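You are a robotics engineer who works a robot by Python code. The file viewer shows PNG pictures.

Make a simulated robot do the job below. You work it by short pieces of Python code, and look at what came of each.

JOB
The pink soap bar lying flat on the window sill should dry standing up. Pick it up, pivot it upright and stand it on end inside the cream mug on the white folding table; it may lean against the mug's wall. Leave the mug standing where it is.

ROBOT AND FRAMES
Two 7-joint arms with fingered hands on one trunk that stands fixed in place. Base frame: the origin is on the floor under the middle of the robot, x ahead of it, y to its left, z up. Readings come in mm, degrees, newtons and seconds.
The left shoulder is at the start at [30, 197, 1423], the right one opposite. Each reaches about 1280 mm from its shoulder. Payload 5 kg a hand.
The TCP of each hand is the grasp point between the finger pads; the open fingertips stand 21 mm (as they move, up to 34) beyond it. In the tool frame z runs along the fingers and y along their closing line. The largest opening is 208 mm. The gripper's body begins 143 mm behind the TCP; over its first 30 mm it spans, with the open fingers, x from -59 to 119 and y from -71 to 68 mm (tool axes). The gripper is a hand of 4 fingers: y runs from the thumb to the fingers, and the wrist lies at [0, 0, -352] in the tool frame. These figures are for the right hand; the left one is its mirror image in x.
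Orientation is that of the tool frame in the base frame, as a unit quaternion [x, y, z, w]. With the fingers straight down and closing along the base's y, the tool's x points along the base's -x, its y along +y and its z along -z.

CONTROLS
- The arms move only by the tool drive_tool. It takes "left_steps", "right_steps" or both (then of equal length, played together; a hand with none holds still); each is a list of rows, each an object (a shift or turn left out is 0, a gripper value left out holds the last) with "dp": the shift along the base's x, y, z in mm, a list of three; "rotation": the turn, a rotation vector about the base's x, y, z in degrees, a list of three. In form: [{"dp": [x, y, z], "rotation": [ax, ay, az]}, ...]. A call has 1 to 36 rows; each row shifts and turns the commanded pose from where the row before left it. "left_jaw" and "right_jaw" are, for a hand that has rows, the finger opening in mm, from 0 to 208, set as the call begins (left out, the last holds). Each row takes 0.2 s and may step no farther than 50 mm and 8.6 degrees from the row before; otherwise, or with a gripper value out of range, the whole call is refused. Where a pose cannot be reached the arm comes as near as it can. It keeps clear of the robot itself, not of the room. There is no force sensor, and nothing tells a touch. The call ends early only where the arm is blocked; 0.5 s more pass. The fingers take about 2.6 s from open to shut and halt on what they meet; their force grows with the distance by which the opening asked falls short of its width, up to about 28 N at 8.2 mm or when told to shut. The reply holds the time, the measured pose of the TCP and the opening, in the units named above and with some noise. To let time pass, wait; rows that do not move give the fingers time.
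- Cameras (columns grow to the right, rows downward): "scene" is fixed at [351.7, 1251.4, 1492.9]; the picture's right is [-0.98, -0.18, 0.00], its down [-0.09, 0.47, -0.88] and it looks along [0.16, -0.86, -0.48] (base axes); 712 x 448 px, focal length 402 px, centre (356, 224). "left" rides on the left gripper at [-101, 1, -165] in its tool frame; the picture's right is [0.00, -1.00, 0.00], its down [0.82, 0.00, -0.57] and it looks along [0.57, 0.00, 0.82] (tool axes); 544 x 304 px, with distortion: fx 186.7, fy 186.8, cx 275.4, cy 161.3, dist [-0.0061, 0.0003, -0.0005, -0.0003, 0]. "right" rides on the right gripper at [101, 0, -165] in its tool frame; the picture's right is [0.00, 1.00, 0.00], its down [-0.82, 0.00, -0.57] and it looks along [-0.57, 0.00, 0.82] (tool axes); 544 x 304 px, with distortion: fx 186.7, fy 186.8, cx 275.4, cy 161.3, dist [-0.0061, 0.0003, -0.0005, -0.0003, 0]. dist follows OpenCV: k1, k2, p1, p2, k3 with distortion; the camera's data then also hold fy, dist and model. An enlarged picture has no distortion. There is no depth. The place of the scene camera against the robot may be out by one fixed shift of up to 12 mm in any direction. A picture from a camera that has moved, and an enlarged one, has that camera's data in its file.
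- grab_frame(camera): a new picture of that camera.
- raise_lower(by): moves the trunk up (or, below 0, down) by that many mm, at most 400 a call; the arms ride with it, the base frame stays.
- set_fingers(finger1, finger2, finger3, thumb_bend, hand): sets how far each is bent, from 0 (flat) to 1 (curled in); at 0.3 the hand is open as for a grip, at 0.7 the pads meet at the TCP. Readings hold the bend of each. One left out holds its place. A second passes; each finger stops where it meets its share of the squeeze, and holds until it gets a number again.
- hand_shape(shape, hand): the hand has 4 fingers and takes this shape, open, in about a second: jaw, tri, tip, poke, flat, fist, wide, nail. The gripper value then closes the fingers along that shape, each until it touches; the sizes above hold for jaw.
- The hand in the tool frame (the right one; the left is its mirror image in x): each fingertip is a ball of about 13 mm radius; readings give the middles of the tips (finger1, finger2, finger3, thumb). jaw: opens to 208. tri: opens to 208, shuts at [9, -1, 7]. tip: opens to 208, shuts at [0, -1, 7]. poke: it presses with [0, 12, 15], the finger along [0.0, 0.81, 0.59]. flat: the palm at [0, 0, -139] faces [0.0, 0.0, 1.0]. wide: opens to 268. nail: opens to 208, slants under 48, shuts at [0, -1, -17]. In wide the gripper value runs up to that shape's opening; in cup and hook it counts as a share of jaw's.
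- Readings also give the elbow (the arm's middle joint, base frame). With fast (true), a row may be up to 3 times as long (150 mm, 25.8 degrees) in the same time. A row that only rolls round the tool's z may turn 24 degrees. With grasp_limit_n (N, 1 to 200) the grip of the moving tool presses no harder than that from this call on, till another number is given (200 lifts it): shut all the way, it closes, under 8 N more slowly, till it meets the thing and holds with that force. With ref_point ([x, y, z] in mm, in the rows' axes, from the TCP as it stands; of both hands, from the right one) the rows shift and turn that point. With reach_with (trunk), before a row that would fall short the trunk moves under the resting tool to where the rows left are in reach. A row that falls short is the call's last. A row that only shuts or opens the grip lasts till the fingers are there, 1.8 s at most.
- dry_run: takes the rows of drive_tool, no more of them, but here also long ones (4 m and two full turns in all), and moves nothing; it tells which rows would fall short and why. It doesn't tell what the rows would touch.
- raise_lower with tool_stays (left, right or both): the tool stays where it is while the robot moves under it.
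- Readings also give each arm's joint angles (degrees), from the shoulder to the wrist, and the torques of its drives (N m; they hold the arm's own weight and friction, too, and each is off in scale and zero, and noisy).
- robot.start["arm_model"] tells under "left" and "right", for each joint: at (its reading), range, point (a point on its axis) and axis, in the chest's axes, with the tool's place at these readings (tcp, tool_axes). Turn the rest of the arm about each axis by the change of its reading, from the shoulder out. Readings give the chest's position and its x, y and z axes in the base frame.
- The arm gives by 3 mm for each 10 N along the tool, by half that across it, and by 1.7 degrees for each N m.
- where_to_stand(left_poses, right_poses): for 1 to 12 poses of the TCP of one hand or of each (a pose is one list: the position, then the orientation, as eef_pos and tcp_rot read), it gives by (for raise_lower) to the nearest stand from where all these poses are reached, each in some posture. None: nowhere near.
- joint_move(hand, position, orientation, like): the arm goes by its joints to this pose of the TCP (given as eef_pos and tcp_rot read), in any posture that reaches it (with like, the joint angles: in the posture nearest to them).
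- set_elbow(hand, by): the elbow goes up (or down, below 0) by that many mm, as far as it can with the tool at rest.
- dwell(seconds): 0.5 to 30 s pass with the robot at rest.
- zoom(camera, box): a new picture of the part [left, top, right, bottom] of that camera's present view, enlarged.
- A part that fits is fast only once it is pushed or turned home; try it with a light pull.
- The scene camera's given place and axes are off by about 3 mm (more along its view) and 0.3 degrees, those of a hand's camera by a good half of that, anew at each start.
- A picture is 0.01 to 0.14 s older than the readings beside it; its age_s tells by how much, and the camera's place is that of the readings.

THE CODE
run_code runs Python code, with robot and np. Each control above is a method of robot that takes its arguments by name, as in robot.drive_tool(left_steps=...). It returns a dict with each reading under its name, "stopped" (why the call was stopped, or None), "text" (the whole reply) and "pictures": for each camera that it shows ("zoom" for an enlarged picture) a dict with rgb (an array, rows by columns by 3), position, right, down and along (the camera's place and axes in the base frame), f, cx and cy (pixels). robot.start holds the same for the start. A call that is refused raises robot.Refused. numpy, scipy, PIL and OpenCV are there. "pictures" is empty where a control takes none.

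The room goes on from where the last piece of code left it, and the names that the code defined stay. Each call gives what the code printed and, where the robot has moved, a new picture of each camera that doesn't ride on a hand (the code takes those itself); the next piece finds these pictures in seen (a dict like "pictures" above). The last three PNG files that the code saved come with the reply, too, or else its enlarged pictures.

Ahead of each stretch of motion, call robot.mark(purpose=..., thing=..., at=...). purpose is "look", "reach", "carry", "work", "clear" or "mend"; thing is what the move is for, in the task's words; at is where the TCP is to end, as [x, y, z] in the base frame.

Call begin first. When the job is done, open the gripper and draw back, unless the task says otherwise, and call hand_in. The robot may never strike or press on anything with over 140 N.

Request:
begin()

```text
The code runs in /workdir/runs/start0.
t: 0.0
left_eef_pos: [381.7, 578.9, 1251.5]
left_tcp_rot: [0.001, 1.0, 0.0, 0.0]
left_grip_width: 208.1
left_shape: jaw
left_bend: [0.3, 0.3, 0.3, 0.3]
left_fingertips: [[-36.8, 117.2, 8.0], [0.4, 116.6, 8.2], [37.4, 117.2, 8.3], [-0.2, -120.1, 6.4]]
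left_joint angles: [31.5, 0.6, -9.0, 118.2, -19.8, 49.6, 60.9]
left_joint torques: [-4.13, -30.41, 5.64, -16.31, -0.29, 0.11, -0.04]
left_elbow: [67.8, 387.9, 1862.4]
right_eef_pos: [578.3, -334.5, 1344.1]
right_tcp_rot: [0.0, 1.0, 0.0, 0.0]
right_grip_width: 208.0
right_shape: jaw
right_bend: [0.3, 0.3, 0.3, 0.3]
right_fingertips: [[36.9, 115.9, 9.9], [-0.5, 116.9, 8.8], [-36.6, 116.2, 8.9], [-0.1, -119.5, 6.2]]
right_joint angles: [6.9, 10.5, 3.5, 105.6, -23.0, 64.5, -83.4]
right_joint torques: [-8.38, -28.85, 7.12, -26.05, 0.12, 0.2, -0.04]
right_elbow: [159.3, -369.1, 1851.3]
trunk travel left (down, up): [-275.0, 215.0]
chest position: [3.7, 0.2, 1421.4]
chest axes: [[1.0, -0.0002, -0.0025], [0.0002, 1.0, -0.0007], [0.0025, 0.0007, 1.0]]
at 0 s; pictures: scene
```

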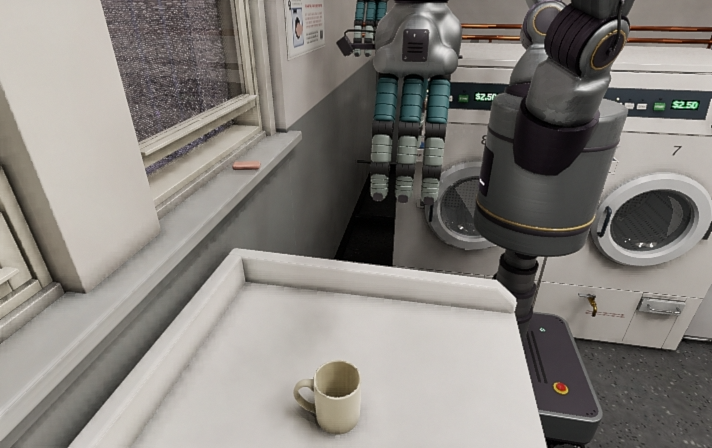

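```python
import json
from PIL import Image
print({k:v for k,v in robot.start.items() if k not in('pictures','text')})
P={}
def keep(n,p):
    P[n]=p; Image.fromarray(np.asarray(p['rgb']).astype('uint8')).save(n+'.png')
    print(n,{k:v for k,v in p.items() if k!='rgb'})
for c in ['scene','left','right']:
    r=robot.grab_frame(camera=c); keep(c+'0',r['pictures'][c])
```

```text
{'stopped': None, 't': 0.0, 'left_eef_pos': [381.7, 578.9, 1251.5], 'left_tcp_rot': [0.001, 1.0, 0.0, 0.0], 'left_grip_width': 208.1, 'left_shape': 'jaw', 'left_bend': [0.3, 0.3, 0.3, 0.3], 'left_fingertips': [[-36.8, 117.2, 8.0], [0.4, 116.6, 8.2], [37.4, 117.2, 8.3], [-0.2, -120.1, 6.4]], 'left_joint angles': [31.5, 0.6, -9.0, 118.2, -19.8, 49.6, 60.9], 'left_joint torques': [-4.13, -30.41, 5.64, -16.31, -0.29, 0.11, -0.04], 'left_elbow': [67.8, 387.9, 1862.4], 'right_eef_pos': [578.3, -334.5, 1344.1], 'right_tcp_rot': [0.0, 1.0, 0.0, 0.0], 'right_grip_width': 208.0, 'right_shape': 'jaw', 'right_bend': [0.3, 0.3, 0.3, 0.3], 'right_fingertips': [[36.9, 115.9, 9.9], [-0.5, 116.9, 8.8], [-36.6, 116.2, 8.9], [-0.1, -119.5, 6.2]], 'right_joint angles': [6.9, 10.5, 3.5, 105.6, -23.0, 64.5, -83.4], 'right_joint torques': [-8.38, -28.85, 7.12, -26.05, 0.12, 0.2, -0.04], 'right_elbow': [159.3, -369.1, 1851.3], 'trunk travel left (down, up)': [-275.0, 215.0], 'chest position': [3.7, 0.2, 1421.4], 'chest axes': [[1.0, -0.0002, -0.0025], [0.0002, 1.0, -0.0007], [0.0025, 0.0007, 1.0]], 'arm_model': {'left': {'at': [31.48, 0.57, -9.0, 118.17, -19.83, 49.6, 60.88], 'range': [[-129.0, 129.0], [-84.0, 118.0], [-147.0, 147.0], [2.0, 147.0], [-164.0, 164.0], [-115.0, 115.0], [-172.0, 172.0]], 'point': [[26.8, 134.9, -165.3], [26.4, 195.9, 1.9], [27.3, 245.7, 136.5], [62.1, 388.0, 440.7], [172.2, 466.0, 380.5], [372.9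, 577.3, 186.8], [373.1, 577.4, 116.8]], 'axis': [[-0.0024, 0.3422, 0.9396], [-0.5215, 0.8013, -0.2932], [-0.0061, -0.3471, -0.9378], [-0.6486, 0.7152, -0.2605], [-0.6681, -0.3709, 0.6451], [-0.4864, 0.8738, -0.0013], [-0.0041, -0.0007, 1.0]], 'slides': [False, False, False, False, False, False, False], 'tcp': [374.3, 577.6, -165.4], 'tool_axes': [[-1.0, 0.0003, -0.0041], [0.0003, 1.0, 0.0007], [0.0041, 0.0007, -1.0]]}, 'right': {'at': [6.9, 10.49, 3.5, 105.59, -23.0, 64.48, -83.37], 'range': [[-129.0, 129.0], [-84.0, 118.0], [-147.0, 147.0], [2.0, 147.0], [-164.0, 164.0], [-115.0, 115.0], [-172.0, 172.0]], 'point': [[26.8, -136.7, -165.5], [26.4, -197.9, 1.6], [52.0, -249.3, 133.2], [154.0, -369.0, 432.0], [299.7, -368.9, 407.5], [569.4, -337.5, 279.2], [569.7, -337.5, 209.2]], 'axis': [[0.0024, 0.3436, -0.9391], [0.1192, 0.9323, 0.3414], [0.1784, -0.3584, 0.9164], [0.0593, 0.9335, 0.3535], [0.8981, 0.1047, -0.4271], [-0.1156, 0.9933, 0.0002], [0.0041, 0.0007, -1.0]], 'slides': [False, False, False, False, False, False, False], 'tcp': [570.9, -337.3, -73.0], 'tool_axes': [[-1.0, -0.0001, -0.0041], [-0.0002, 1.0, 0.0007], [0.0041, 0.0007, -1.0]]}}}
scene0 {'position': array([ 351.7, 1251.4, 1492.9]), 'right': array([-0.9833, -0.1822,  0.    ]), 'down': array([-0.0877,  0.4734, -0.8765]), 'along': array([ 0.1597, -0.8618, -0.4815]), 'f': 402.2, 'cx': 356.0, 'cy': 224.0, 'age_s': 0.108}
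left0 {'position': array([ 481.5,  579.3, 1414.3]), 'right': array([ 2.8e-03, -1.0e+00,  5.0e-04]), 'down': array([-0.8198, -0.002 ,  0.5725]), 'along': array([-0.5725, -0.002 , -0.8199]), 'f': 186.7, 'cx': 275.4, 'cy': 161.3, 'fy': 186.8, 'dist': array([-0.0061,  0.0003, -0.0005, -0.0003,  0.    ]), 'model': 'radial', 'age_s': 0.125}
right0 {'position': array([ 477.2, -334.7, 1509.4]), 'right': array([ 4.5e-03,  1.0e+00, -6.0e-04]), 'down': array([ 0.8212, -0.0034,  0.5705]), 'along': array([ 0.5705, -0.0031, -0.8213]), 'f': 186.7, 'cx': 275.4, 'cy': 161.3, 'fy': 186.8, 'dist': array([-0.0061,  0.0003, -0.0005, -0.0003,  0.    ]), 'model': 'radial', 'age_s': 0.103}
at 0 s; pictures: scene0.png, left0.png, right0.png
```

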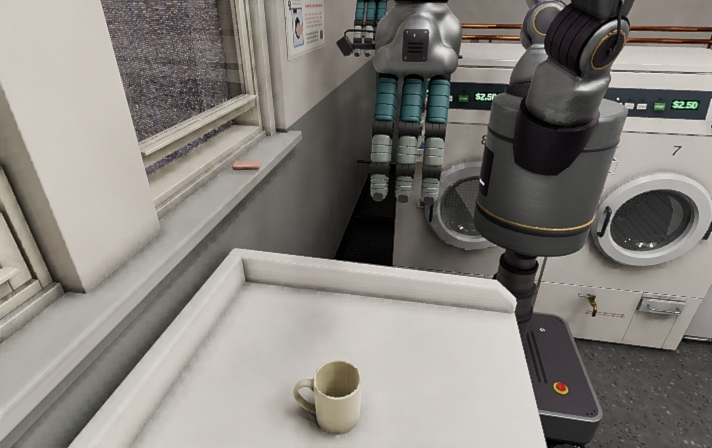

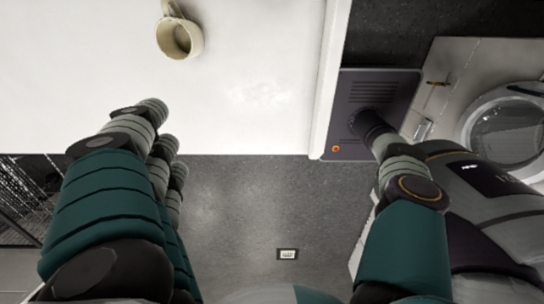

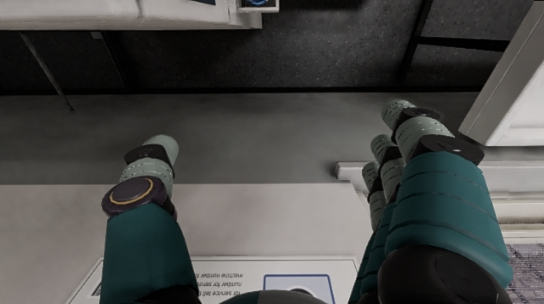

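```python
def zoom(n,c,box):
    r=robot.zoom(camera=c,box=box); keep(n,r['pictures']['zoom'])
zoom('zs_soap','scene',[200,130,310,200])
zoom('zs_mug','scene',[260,345,410,445])
zoom('zl_mug','left',[125,0,235,70])
```

```text
zs_soap {'position': array([ 351.7, 1251.4, 1492.9]), 'right': array([-0.9833, -0.1822,  0.    ]), 'down': array([-0.0877,  0.4734, -0.8765]), 'along': array([ 0.1597, -0.8618, -0.4815]), 'f': 2574.0, 'cx': 1002.4, 'cy': 601.6, 'age_s': 0.108}
zs_mug {'position': array([ 351.7, 1251.4, 1492.9]), 'right': array([-0.9833, -0.1822,  0.    ]), 'down': array([-0.0877,  0.4734, -0.8765]), 'along': array([ 0.1597, -0.8618, -0.4815]), 'f': 1801.8, 'cx': 450.1, 'cy': -542.1, 'age_s': 0.108}
zl_mug {'position': array([ 481.5,  579.3, 1414.3]), 'right': array([ 2.8e-03, -1.0e+00,  5.0e-04]), 'down': array([-0.8198, -0.002 ,  0.5725]), 'along': array([-0.5725, -0.002 , -0.8199]), 'f': 809.7, 'cx': 687.5, 'cy': 703.2, 'age_s': 0.125}
at 0 s; pictures: zs_soap.png, zs_mug.png, zl_mug.png
```

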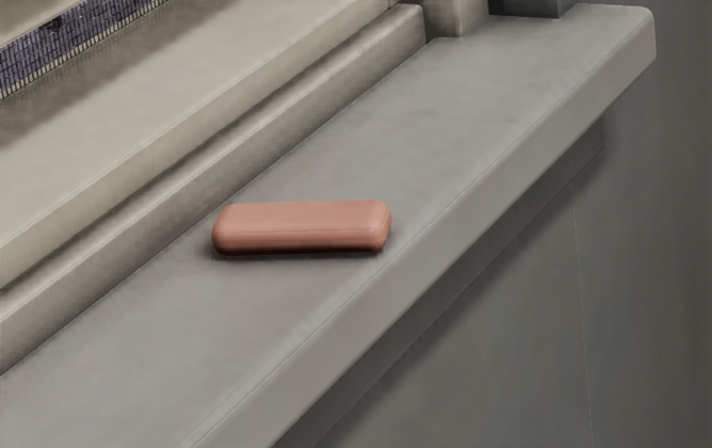

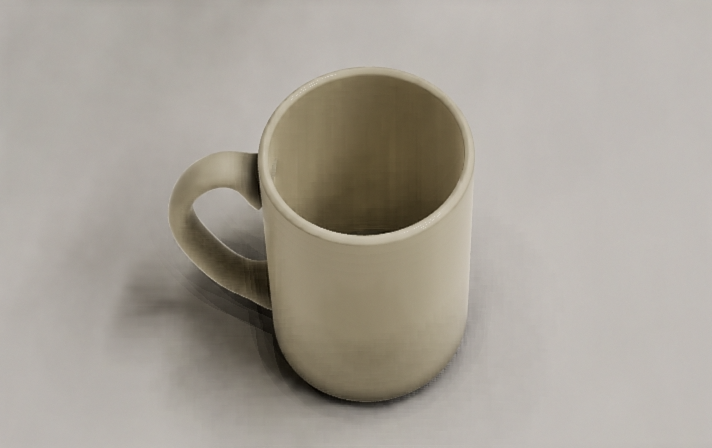

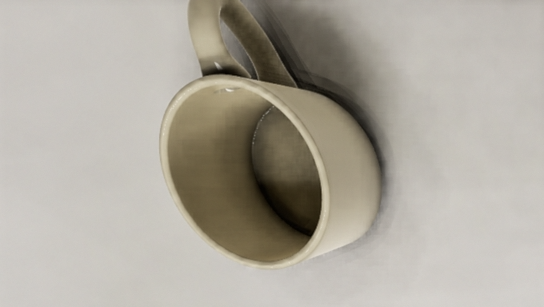

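```python
zoom('zr_sill','right',[320,110,544,304])
zoom('zs_sill','scene',[100,40,400,280])
zoom('zs_soap2','scene',[220,148,275,183])
```

```text
zr_sill {'position': array([ 477.2, -334.7, 1509.4]), 'right': array([ 4.5e-03,  1.0e+00, -6.0e-04]), 'down': array([ 0.8212, -0.0034,  0.5705]), 'along': array([ 0.5705, -0.0031, -0.8213]), 'f': 291.4, 'cx': 92.7, 'cy': 80.6, 'age_s': 0.103}
zs_sill {'position': array([ 351.7, 1251.4, 1492.9]), 'right': array([-0.9833, -0.1822,  0.    ]), 'down': array([-0.0877,  0.4734, -0.8765]), 'along': array([ 0.1597, -0.8618, -0.4815]), 'f': 750.7, 'cx': 553.9, 'cy': 343.5, 'age_s': 0.108}
zs_soap2 {'position': array([ 351.7, 1251.4, 1492.9]), 'right': array([-0.9833, -0.1822,  0.    ]), 'down': array([-0.0877,  0.4734, -0.8765]), 'along': array([ 0.1597, -0.8618, -0.4815]), 'f': 5148.0, 'cx': 1744.8, 'cy': 972.8, 'age_s': 0.108}
at 0 s; pictures: zr_sill.png, zs_sill.png, zs_soap2.png
```

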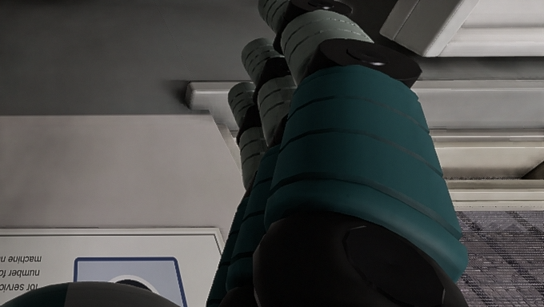

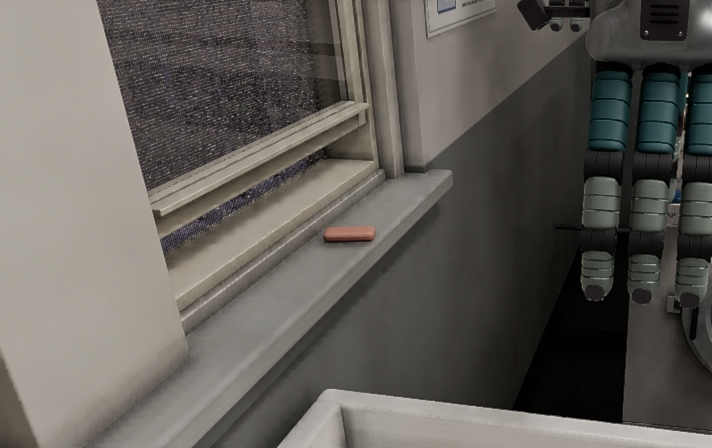

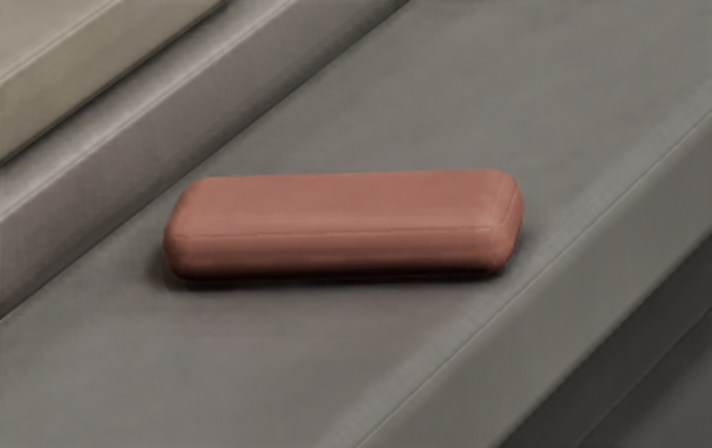

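```python
import cv2
from scipy.spatial.transform import Rotation as Rot
np.set_printoptions(precision=1,suppress=True)
def ray(n,u,v):
    p=P[n] if isinstance(n,str) else n
    x=(u-p['cx'])/p['f']; y=(v-p['cy'])/p.get('fy',p['f'])
    if 'dist' in p:
        x,y=cv2.undistortPoints(np.array([[[x,y]]],float),np.eye(3),np.array(p['dist'],float))[0,0]
    d=np.array(p['along'])+x*np.array(p['right'])+y*np.array(p['down'])
    return np.array(p['position'],float),d/np.linalg.norm(d)
def onz(n,u,v,z):
    o,d=ray(n,u,v); return o+d*(z-o[2])/d[2]
def onax(n,u,v,ax,z):
    o,d=ray(n,u,v); return o+d*(z-o[ax])/d[ax]
def tri(*obs):
    A=np.zeros((3,3));b=np.zeros(3);rs=[ray(*o) for o in obs]
    for o,d in rs:
        M=np.eye(3)-np.outer(d,d);A+=M;b+=M@o
    X=np.linalg.solve(A,b)
    return X,[round(float(np.linalg.norm(np.cross(X-o,d))),1) for o,d in rs]
def proj(n,X):
    p=P[n] if isinstance(n,str) else n
    d=np.array(X,float)-p['position']; z=d@p['along']
    return np.stack([p['cx']+p['f']*(d@p['right'])/z,p['cy']+p.get('fy',p['f'])*(d@p['down'])/z],-1)
print('mug rim c',tri(('zs_mug',367,155),('zl_mug',245,172)))
zoom('zr_corner','right',[325,145,385,195])
zoom('zs_corner','scene',[255,115,315,155])
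zoom('zr_sill2','right',[440,125,544,245])
```

```text
mug rim c (array([467.3, 797.3, 936.9]), [0.3, 0.3])
zr_corner {'position': array([ 477.2, -334.7, 1509.4]), 'right': array([ 0.,  1., -0.]), 'down': array([ 0.8, -0. ,  0.6]), 'along': array([ 0.6, -0. , -0.8]), 'f': 1143.1, 'cx': -216.5, 'cy': 99.9, 'age_s': 0.103}
zs_corner {'position': array([ 351.7, 1251.4, 1492.9]), 'right': array([-1. , -0.2,  0. ]), 'down': array([-0.1,  0.5, -0.9]), 'along': array([ 0.2, -0.9, -0.5]), 'f': 4504.5, 'cx': 1151.2, 'cy': 1220.8, 'age_s': 0.108}
zr_sill2 {'position': array([ 477.2, -334.7, 1509.4]), 'right': array([ 0.,  1., -0.]), 'down': array([ 0.8, -0. ,  0.6]), 'along': array([ 0.6, -0. , -0.8]), 'f': 471.6, 'cx': -186.5, 'cy': 92.3, 'age_s': 0.103}
at 0 s; pictures: zr_corner.png, zs_corner.png, zr_sill2.png
```

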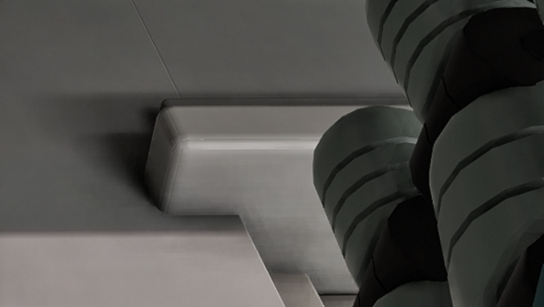

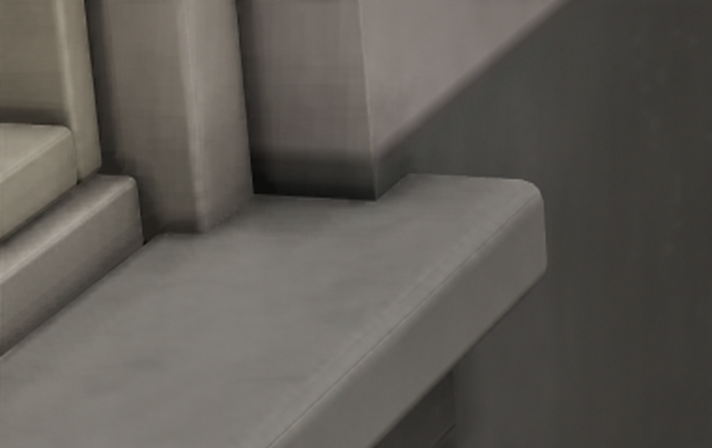

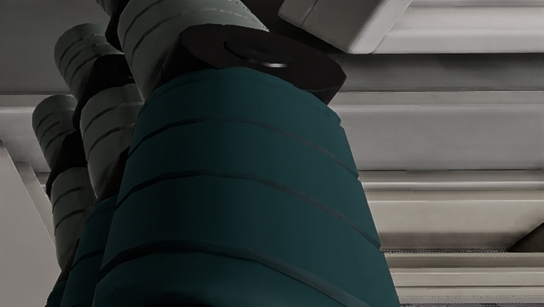

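```python
np.set_printoptions(precision=2,suppress=True)
print('wall foot',tri(('zs_corner',376,199),('zr_corner',240,215)))
print('sill end at wall',tri(('zs_corner',410,174),('zr_corner',165,214)))
print('sill corner',tri(('zs_corner',535,186),('zr_corner',175,143)))
for z in [1100,1110,1120,1130]:
    pass
```

```text
wall foot (array([ 853.49, -109.36, 1079.08]), [5.7, 5.7])
sill end at wall (array([ 854.5 , -145.86, 1077.07]), [5.7, 5.7])
sill corner (array([ 812.26, -148.34, 1074.68]), [5.9, 5.9])
at 0 s; pictures: none, as the robot has not moved
```

```python
zs=1077
for nm,(u,v) in dict(bl=(178,280),br=(497,272)).items():
    print(nm,onz('zs_soap2',u,v,zs+3))
for h in (18,22,26):
  print(h)
  for nm,(u,v) in dict(tnl=(178,232),tnr=(497,226),tfl=(200,178),tfr=(505,170)).items():
    print(nm,onz('zs_soap2',u,v,zs+h))
print('edge',onz('zs_soap2',380,447,zs),onz('zs_soap2',711,130,zs))
print('back',onz('zs_soap2',0,318,zs),onz('zs_soap2',410,0,zs))
print('edge far',onz('scene0',0,432,zs),onz('scene0',200,210,zs))
print('pier',onz('scene0',85,293,zs),onz('scene0',160,232,zs))
zoom('zs_fing','scene',[350,150,460,225])
for t in robot.start['left_fingertips']:
    X=np.array(robot.start['left_eef_pos'])+Rot.from_quat(robot.start['left_tcp_rot']).apply(t)
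    print(X,proj('zs_fing',X))
```

```text
bl [ 886.38  263.22 1080.  ]
br [ 819.09  245.8  1080.  ]
18
tnl [ 879.73  272.28 1095.  ]
tnr [ 812.94  256.16 1095.  ]
tfl [ 889.98  239.67 1095.  ]
tfr [ 825.03  222.37 1095.  ]
22
tnl [ 874.42  282.12 1099.  ]
tnr [ 808.31  266.16 1099.  ]
tfl [ 884.57  249.84 1099.  ]
tfr [ 820.28  232.71 1099.  ]
26
tnl [ 869.11  291.96 1103.  ]
tnr [ 803.67  276.17 1103.  ]
tfl [ 879.15  260.01 1103.  ]
tfr [ 815.52  243.06 1103.  ]
edge [ 807.25  336.95 1077.  ] [ 808.84  140.65 1077.  ]
back [ 918.34  284.46 1077.  ] [ 919.49   61.1  1077.  ]
edge far [ 789.81 1048.65 1077.  ] [ 853.5   506.63 1077.  ]
pier [ 883.    818.42 1077.  ] [ 882.8   614.89 1077.  ]
zs_fing {'position': array([ 351.7, 1251.4, 1492.9]), 'right': array([-0.98, -0.18,  0.  ]), 'down': array([-0.09,  0.47, -0.88]), 'along': array([ 0.16, -0.86, -0.48]), 'f': 2402.4, 'cx': 63.3, 'cy': 442.0, 'age_s': 0.108}
[ 418.73  696.03 1243.5 ] [202.36 244.13]
[ 381.53  695.5  1243.3 ] [349.47 255.05]
[ 344.53  696.17 1243.2 ] [498.32 267.71]
[ 381.66  458.8  1245.1 ] [405.44 -36.14]
at 0 s; pictures: zs_fing.png
```

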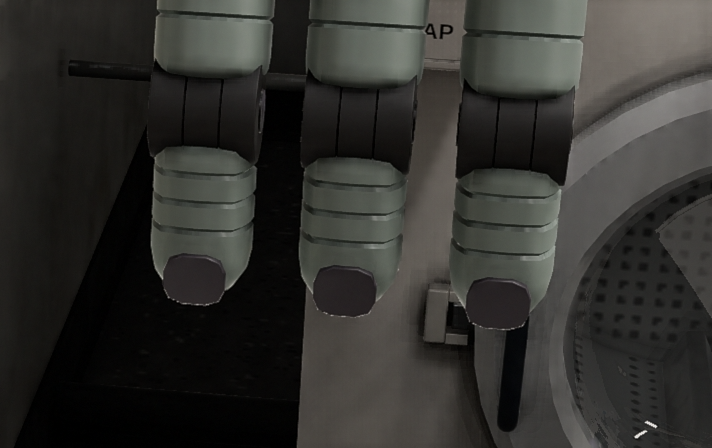

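```python
zoom('zs_mug2','scene',[285,355,385,440])
zoom('zl_mug2','left',[145,8,215,66])
for n in ['zs_mug2','zl_mug2']:
    im=Image.open(n+'.png'); im=im.resize((im.width*2,im.height*2),Image.LANCZOS); im.save(n+'_big.png')
```

```text
zs_mug2 {'position': array([ 351.7, 1251.4, 1492.9]), 'right': array([-0.98, -0.18,  0.  ]), 'down': array([-0.09,  0.47, -0.88]), 'along': array([ 0.16, -0.86, -0.48]), 'f': 2119.8, 'cx': 466.7, 'cy': -690.4, 'age_s': 0.108}
zl_mug2 {'position': array([ 481.5,  579.3, 1414.3]), 'right': array([ 0., -1.,  0.]), 'down': array([-0.82, -0.  ,  0.57]), 'along': array([-0.57, -0.  , -0.82]), 'f': 978.9, 'cx': 774.0, 'cy': 806.9, 'age_s': 0.125}
at 0 s; pictures: zl_mug2.png, zs_mug2_big.png, zl_mug2_big.png
```

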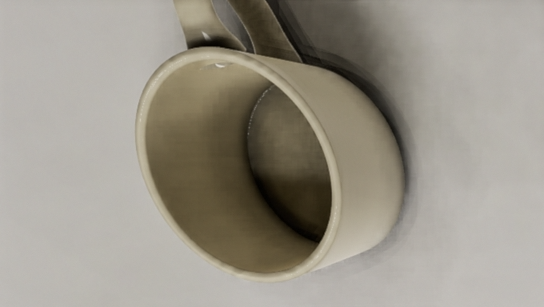

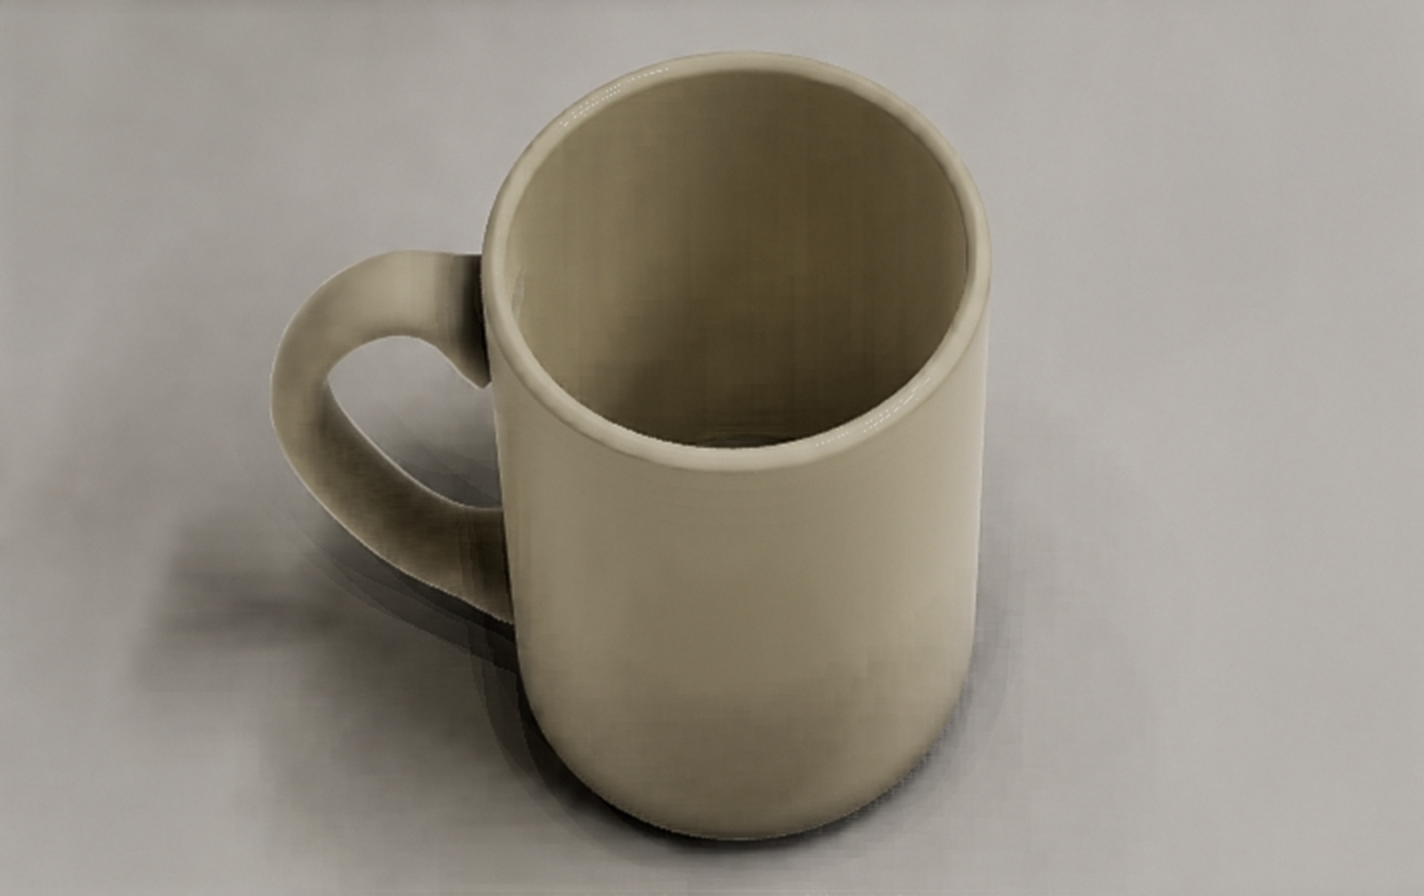

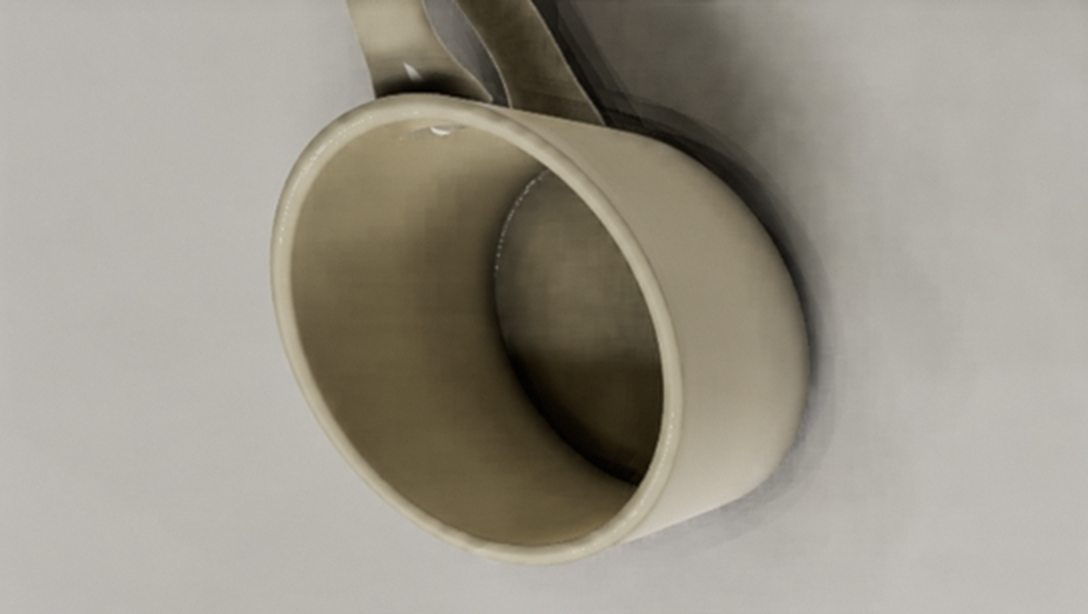

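```python
from scipy.optimize import least_squares
def circ_res(n,pts,c,r):
    return [np.linalg.norm(onz(n,u/2,v/2,c[2])[:2]-c[:2])-r for u,v in pts]
s_out=[(482,270),(990,250),(750,51),(600,85),(900,98),(520,165),(965,172),(730,472),(600,445),(870,432)]
s_in=[(505,270),(967,250),(750,70),(730,448),(600,415),(870,408),(600,115),(900,120)]
l_out=[(271,260),(420,93),(330,127),(545,564),(400,512),(320,417),(682,380),(620,220),(540,138),(650,505)]
l_in=[(291,270),(420,119),(545,544),(663,380),(400,492),(320,385),(600,218),(640,480)]
l_floor=[(548,170),(515,205),(497,260),(500,330),(530,400),(580,452),(636,484)]
s_floor=[(700,443),(745,434),(790,440)]
def f(x):
    c=x[:3];return circ_res('zs_mug2',s_out,c,x[3])+circ_res('zs_mug2',s_in,c,x[4])+circ_res('zl_mug2',l_out,c,x[3])+circ_res('zl_mug2',l_in,c,x[4])
s=least_squares(f,[467,797,937,40,36]);print(s.x,np.abs(s.fun).max());c=s.x[:3]
def g(x):
    cc=np.array([c[0],c[1],x[0]]);return circ_res('zl_mug2',l_floor,cc,x[1])+circ_res('zs_mug2',s_floor,cc,x[1])
s2=least_squares(g,[850,33]);print(s2.x,s2.fun)
# outer bottom
for r in (34,36,38,40):
    s3=least_squares(lambda x:circ_res('zs_mug2',[(735,838),(650,825),(830,820)],np.array([c[0],c[1],x[0]]),r),[850]);
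    s4=least_squares(lambda x:circ_res('zl_mug2',[(808,360),(790,280),(795,430)],np.array([c[0],c[1],x[0]]),r),[850]);print(r,s3.x,s4.x)
```

```text
[466.39 796.93 938.84  40.14  36.54] 2.2382400734192913
[851.92  33.64] [-1.74 -1.59 -1.08  0.26  1.27  1.21  1.82  0.22  0.35 -0.71]
34 [839.22] [833.29]
36 [842.44] [840.33]
38 [845.63] [847.32]
40 [848.81] [854.25]
at 0 s; pictures: none, as the robot has not moved
```

```python
from scipy.spatial.transform import Slerp
def ori(yaw,th):
    y_,t=np.radians(yaw),np.radians(th)
    a=np.array([np.cos(y_),np.sin(y_),0]);y=np.array([-np.sin(y_),np.cos(y_),0])
    z=np.cos(t)*a-np.sin(t)*np.array([0,0,1.]);return Rot.from_matrix(np.c_[np.cross(y,z),y,z])
def rows_from(poses):
    return [dict(dp=[float(v) for v in (b[0]-a[0])],rotation=[float(v) for v in (b[1]*a[1].inv()).as_rotvec(degrees=True)]) for a,b in zip(poses[:-1],poses[1:])]
S=robot.start
cur=lambda:(np.array(S['left_eef_pos'],float),Rot.from_quat(S['left_tcp_rot']))
for th in (25,35):
  for yawm in (14,40,60):
    Rg=ori(14,th); G=np.array([822,238,1093.])
    poses=[cur(),(G-110*Rg.apply([0,0,1]),Rg),(G,Rg),(G+[-40,0,60],Rg),(np.array([455,785,1060.]),ori(yawm,th+80)),(np.array([455,785,955.]),ori(yawm,th+80))]
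    r=robot.dry_run(left_steps=rows_from(poses)); print(th,yawm,r['text'])
print('table', [onz('scene0',u,v,843) for u,v in [(245,281),(515,312),(548,447),(110,447)]])
print('table rim',tri(('scene0',512,297),('left0',318,155)))
```

```text
25 14 every row is in reach
left fingertips at the last pose, as now bent (base frame): [[457.0, 906.0, 939.0], [422.0, 898.0, 949.0], [388.0, 889.0, 958.0], [480.0, 668.0, 951.0]]
25 40 every row is in reach
left fingertips at the last pose, as now bent (base frame): [[403.0, 896.0, 939.0], [376.0, 873.0, 949.0], [348.0, 850.0, 958.0], [529.0, 692.0, 951.0]]
25 60 every row is in reach
left fingertips at the last pose, as now bent (base frame): [[368.0, 872.0, 939.0], [350.0, 841.0, 949.0], [332.0, 810.0, 958.0], [556.0, 723.0, 951.0]]
35 14 every row is in reach
left fingertips at the last pose, as now bent (base frame): [[453.0, 905.0, 934.0], [421.0, 897.0, 949.0], [388.0, 889.0, 965.0], [479.0, 668.0, 951.0]]
35 40 every row is in reach
left fingertips at the last pose, as now bent (base frame): [[400.0, 894.0, 934.0], [375.0, 872.0, 949.0], [349.0, 850.0, 965.0], [528.0, 691.0, 951.0]]
35 60 every row is in reach
left fingertips at the last pose, as now bent (base frame): [[366.0, 869.0, 934.0], [350.0, 840.0, 949.0], [333.0, 811.0, 965.0], [555.0, 723.0, 951.0]]
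table [array([800.88, 452.67, 843.  ]), array([112.11, 449.98, 843.  ]), array([110.99, 790.38, 843.  ]), array([830.32, 923.67, 843.  ])]
table rim (array([123.02, 428.06, 867.48]), [3.3, 3.3])
at 0 s; pictures: scene
```

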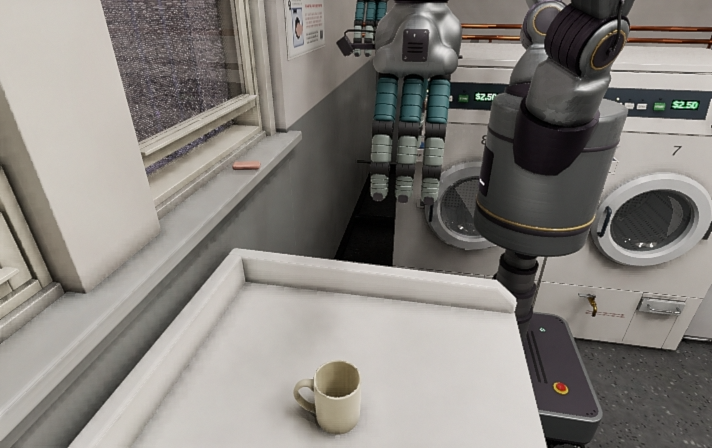

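```python
def show(r):
    global S
    S=r
    for k in ['stopped','t','left_eef_pos','left_tcp_rot','left_grip_width','left_bend','left_fingertips','left_joint angles','left_elbow']:
        print(k,r.get(k))
def ease(n):
    t=np.linspace(0,1,n+1); v=np.minimum(1,np.minimum(t[:-1]+.5/n,1-t[:-1]-.5/n)/0.25); s=np.r_[0,np.cumsum(v)]; return s/s[-1]
def line(a,b,n):
    sl=Slerp([0,1],Rot.concatenate([a[1],b[1]]))
    return [(a[0]+(b[0]-a[0])*s,sl(min(s,1))) for s in ease(n)]
Rg=ori(14,30); G=np.array([822,238,1093.]); pre=G-85*Rg.apply([0,0,1])
robot.mark(purpose='reach',thing='pink soap bar',at=[float(v) for v in G])
r=robot.hand_shape(shape='tip',hand='left'); show(r)
rows=rows_from(line(cur(),(pre,Rg),16))
print(max(np.linalg.norm(x['dp']) for x in rows),max(np.linalg.norm(x['rotation']) for x in rows))
r=robot.drive_tool(left_steps=rows,left_jaw=62); show(r)
keep('left1',robot.grab_frame(camera='left')['pictures']['left'])
zoom('zl1','left',[195,80,355,190])
zoom('zs1','scene',[200,80,400,220])
```

```text
stopped None
t 0.9
left_eef_pos [380.5, 578.9, 1252.0]
left_tcp_rot [0.001, 1.0, 0.0, 0.0]
left_grip_width 208.2
left_bend [0.01, 0.3, 0.01, 0.22]
left_fingertips [[-37.3, 162.9, -18.3], [0.4, 116.6, 8.2], [36.8, 163.2, -19.3], [-0.2, -120.1, 6.4]]
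left_joint angles [31.5, 0.5, -9.0, 118.1, -19.9, 49.7, 60.9]
left_elbow [67.8, 387.9, 1862.4]
44.03274111537474 5.123920407607397
stopped None
t 7.7
left_eef_pos [750.5, 220.0, 1134.9]
left_tcp_rot [-0.106, 0.86, 0.06, 0.495]
left_grip_width 62.8
left_bend [0.0, 0.58, 0.0, 0.58]
left_fingertips [[-36.7, 162.2, -18.4], [-0.1, 43.9, 7.4], [36.7, 161.6, -17.9], [-0.4, -46.6, 6.4]]
left_joint angles [-43.6, 57.7, -46.6, 134.5, 14.9, -50.7, 109.8]
left_elbow [354.3, 25.7, 1731.0]
left1 {'position': array([ 662.1,  196.8, 1303.4]), 'right': array([ 0.25, -0.97,  0.01]), 'down': array([-0.88, -0.22, -0.42]), 'along': array([ 0.41,  0.1 , -0.91]), 'f': 186.7, 'cx': 275.4, 'cy': 161.3, 'fy': 186.8, 'dist': array([-0.01,  0.  , -0.  , -0.  ,  0.  ]), 'model': 'radial', 'age_s': 0.101}
zl1 {'position': array([ 662.1,  196.8, 1303.4]), 'right': array([ 0.25, -0.97,  0.01]), 'down': array([-0.88, -0.22, -0.42]), 'along': array([ 0.41,  0.1 , -0.91]), 'f': 520.8, 'cx': 272.9, 'cy': 226.9, 'age_s': 0.101}
zs1 {'position': array([ 351.7, 1251.4, 1492.9]), 'right': array([-0.98, -0.18,  0.  ]), 'down': array([-0.09,  0.47, -0.88]), 'along': array([ 0.16, -0.86, -0.48]), 'f': 1287.0, 'cx': 535.2, 'cy': 460.8, 'age_s': 0.116}
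at 8 s; pictures: scene, left1.png, zl1.png, zs1.png
```

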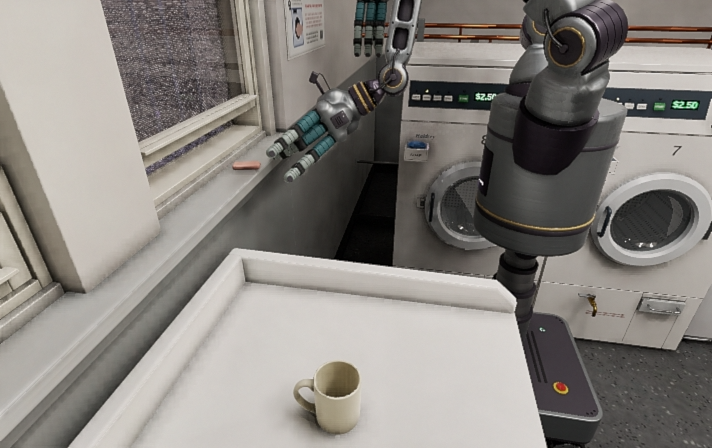

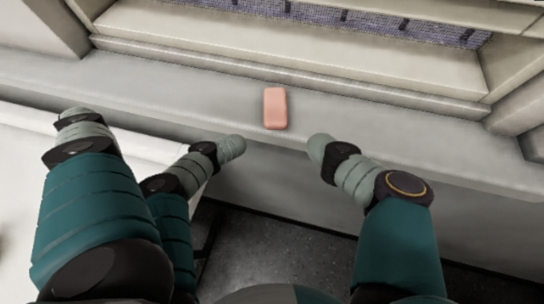

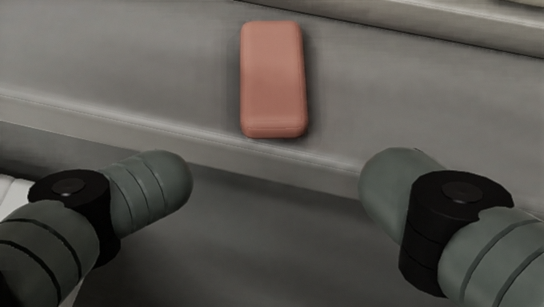

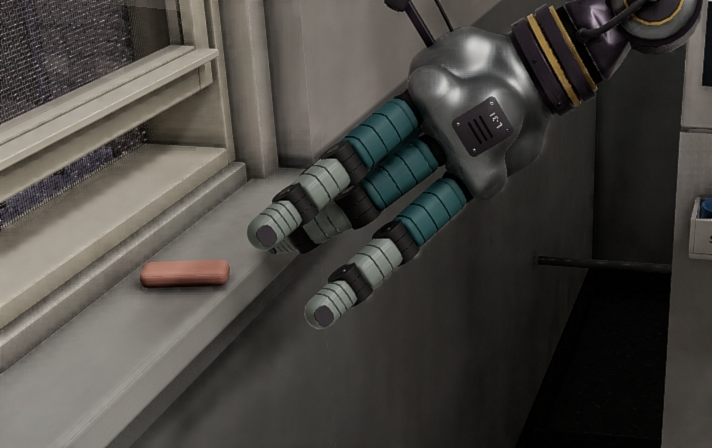

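```python
zoom('zl1b','left',[230,82,322,134])
zoom('zl1c','left',[120,110,440,230])
zoom('zs1b','scene',[220,148,275,183])
for n in ['zl1b','zl1c','zs1b']:
    im=Image.open(n+'.png'); im=im.resize((im.width*2,im.height*2),Image.LANCZOS); im.save(n+'_big.png')
```

```text
zl1b {'position': array([ 662.1,  196.8, 1303.4]), 'right': array([ 0.25, -0.97,  0.01]), 'down': array([-0.88, -0.22, -0.42]), 'along': array([ 0.41,  0.1 , -0.91]), 'f': 1102.0, 'cx': 268.1, 'cy': 468.2, 'age_s': 0.101}
zl1c {'position': array([ 662.1,  196.8, 1303.4]), 'right': array([ 0.25, -0.97,  0.01]), 'down': array([-0.88, -0.22, -0.42]), 'along': array([ 0.41,  0.1 , -0.91]), 'f': 315.7, 'cx': 263.7, 'cy': 138.5, 'age_s': 0.101}
zs1b {'position': array([ 351.7, 1251.4, 1492.9]), 'right': array([-0.98, -0.18,  0.  ]), 'down': array([-0.09,  0.47, -0.88]), 'along': array([ 0.16, -0.86, -0.48]), 'f': 5148.0, 'cx': 1744.8, 'cy': 972.8, 'age_s': 0.116}
at 8 s; pictures: zl1b_big.png, zl1c_big.png, zs1b_big.png
```

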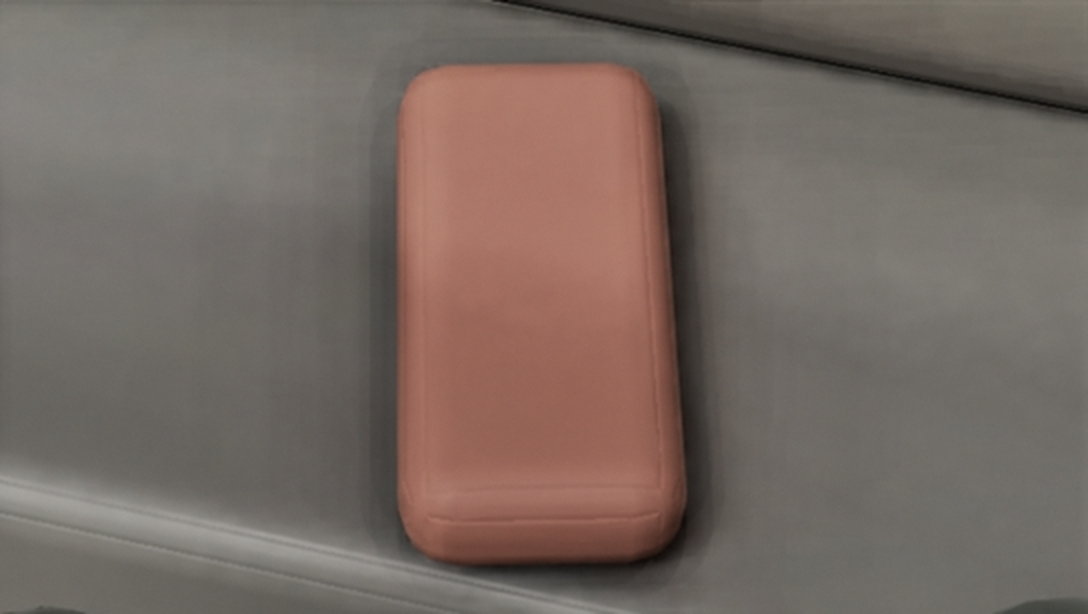

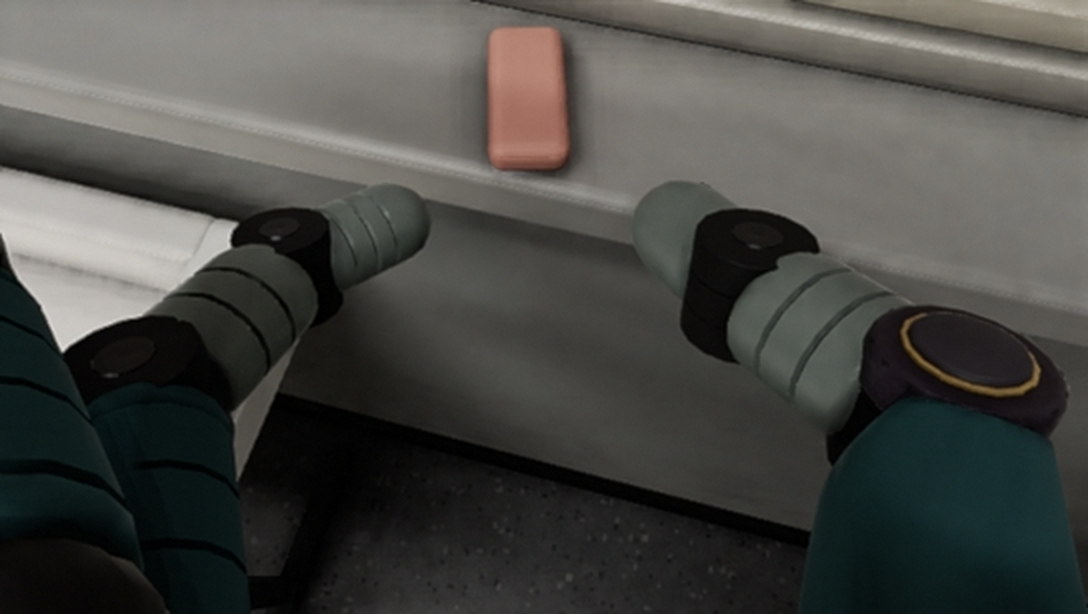

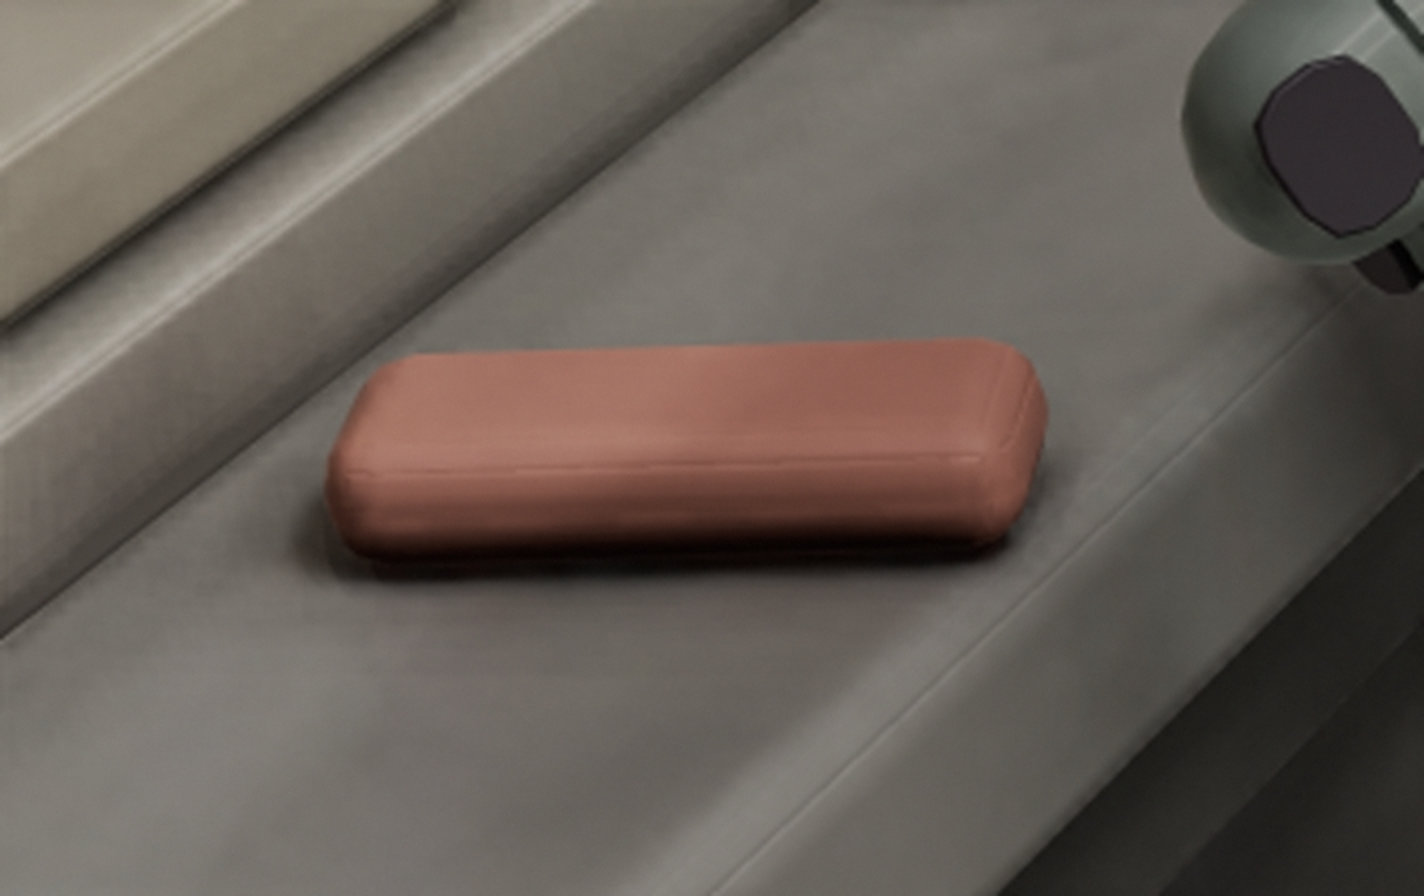

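```python
zoom('zs1f','scene',[258,135,318,190])
def tips(r):
    return [np.array(r['left_eef_pos'])+Rot.from_quat(r['left_tcp_rot']).apply(t) for t in r['left_fingertips']]
from PIL import ImageDraw
def overlay_tips(n,r,sc=2):
    im=Image.fromarray(np.asarray(P[n]['rgb']).astype('uint8')); im=im.resize((im.width*sc,im.height*sc),Image.LANCZOS); d=ImageDraw.Draw(im)
    for X,rad in zip(tips(r),[13,13,13,15]):
        v=X-P[n]['position']; D=np.linalg.norm(v); v/=D
        e1=np.cross(v,[0,0,1.]);e1/=np.linalg.norm(e1);e2=np.cross(v,e1)
        a=np.linspace(0,2*np.pi,40)[:,None]
        uv=proj(n,X+rad*(np.cos(a)*e1+np.sin(a)*e2))*sc
        for u,w in uv: d.ellipse([u-1,w-1,u+1,w+1],fill=(255,255,0))
    im.save(n+'_ov.png')
overlay_tips('zs1f',S); overlay_tips('zl1c',S)
def sil(n,thr=0.16):
    a=np.asarray(P[n]['rgb']).astype(float); a=cv2.GaussianBlur(a,(0,0),0.8)
    m=((a[...,0]-a[...,1])/(a[...,0]+12)>thr).astype('uint8')
    cs,_=cv2.findContours(m,cv2.RETR_EXTERNAL,cv2.CHAIN_APPROX_NONE); cc=max(cs,key=cv2.contourArea)[:,0,:].astype(float)
    return cc+0.5
def raydist(o,ds,c,R,h):
    o=R.inv().apply(o-c); ds=R.inv().apply(ds); t=-(ds@o)
    for i in range(60):
        p=o+ds*t[:,None]; q=np.clip(p,-h,h); t=((q-o)*ds).sum(1)
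    p=o+ds*t[:,None]; return np.linalg.norm(p-np.clip(p,-h,h),axis=1)
def rays(n,pts): return np.array(P[n]['position'],float),np.array([ray(n,u,v)[1] for u,v in pts])
obs=[rays(n,sil(n)[::8]) for n in ['zl1b','zs1b']]
def fs(x):
    R=Rot.from_euler('z',x[3],degrees=True);h=x[4:7]/2-x[7]
    return np.concatenate([raydist(o,d,x[:3],R,h)-x[7]-(0) for o,d in obs])
s=least_squares(fs,[850,250,1087,14,76,34,18,6],loss='soft_l1',f_scale=0.3);print(s.x,np.std(s.fun))
```

```text
zs1f {'position': array([ 351.7, 1251.4, 1492.9]), 'right': array([-0.98, -0.18,  0.  ]), 'down': array([-0.09,  0.47, -0.88]), 'along': array([ 0.16, -0.86, -0.48]), 'f': 3276.0, 'cx': 909.9, 'cy': 724.9, 'age_s': 0.116}
[ 851.33  243.37 1087.83   15.3    82.69   36.4    14.2     0.  ] 0.0016941237890360785
at 8 s; pictures: zs1f.png, zs1f_ov.png, zl1c_ov.png
```

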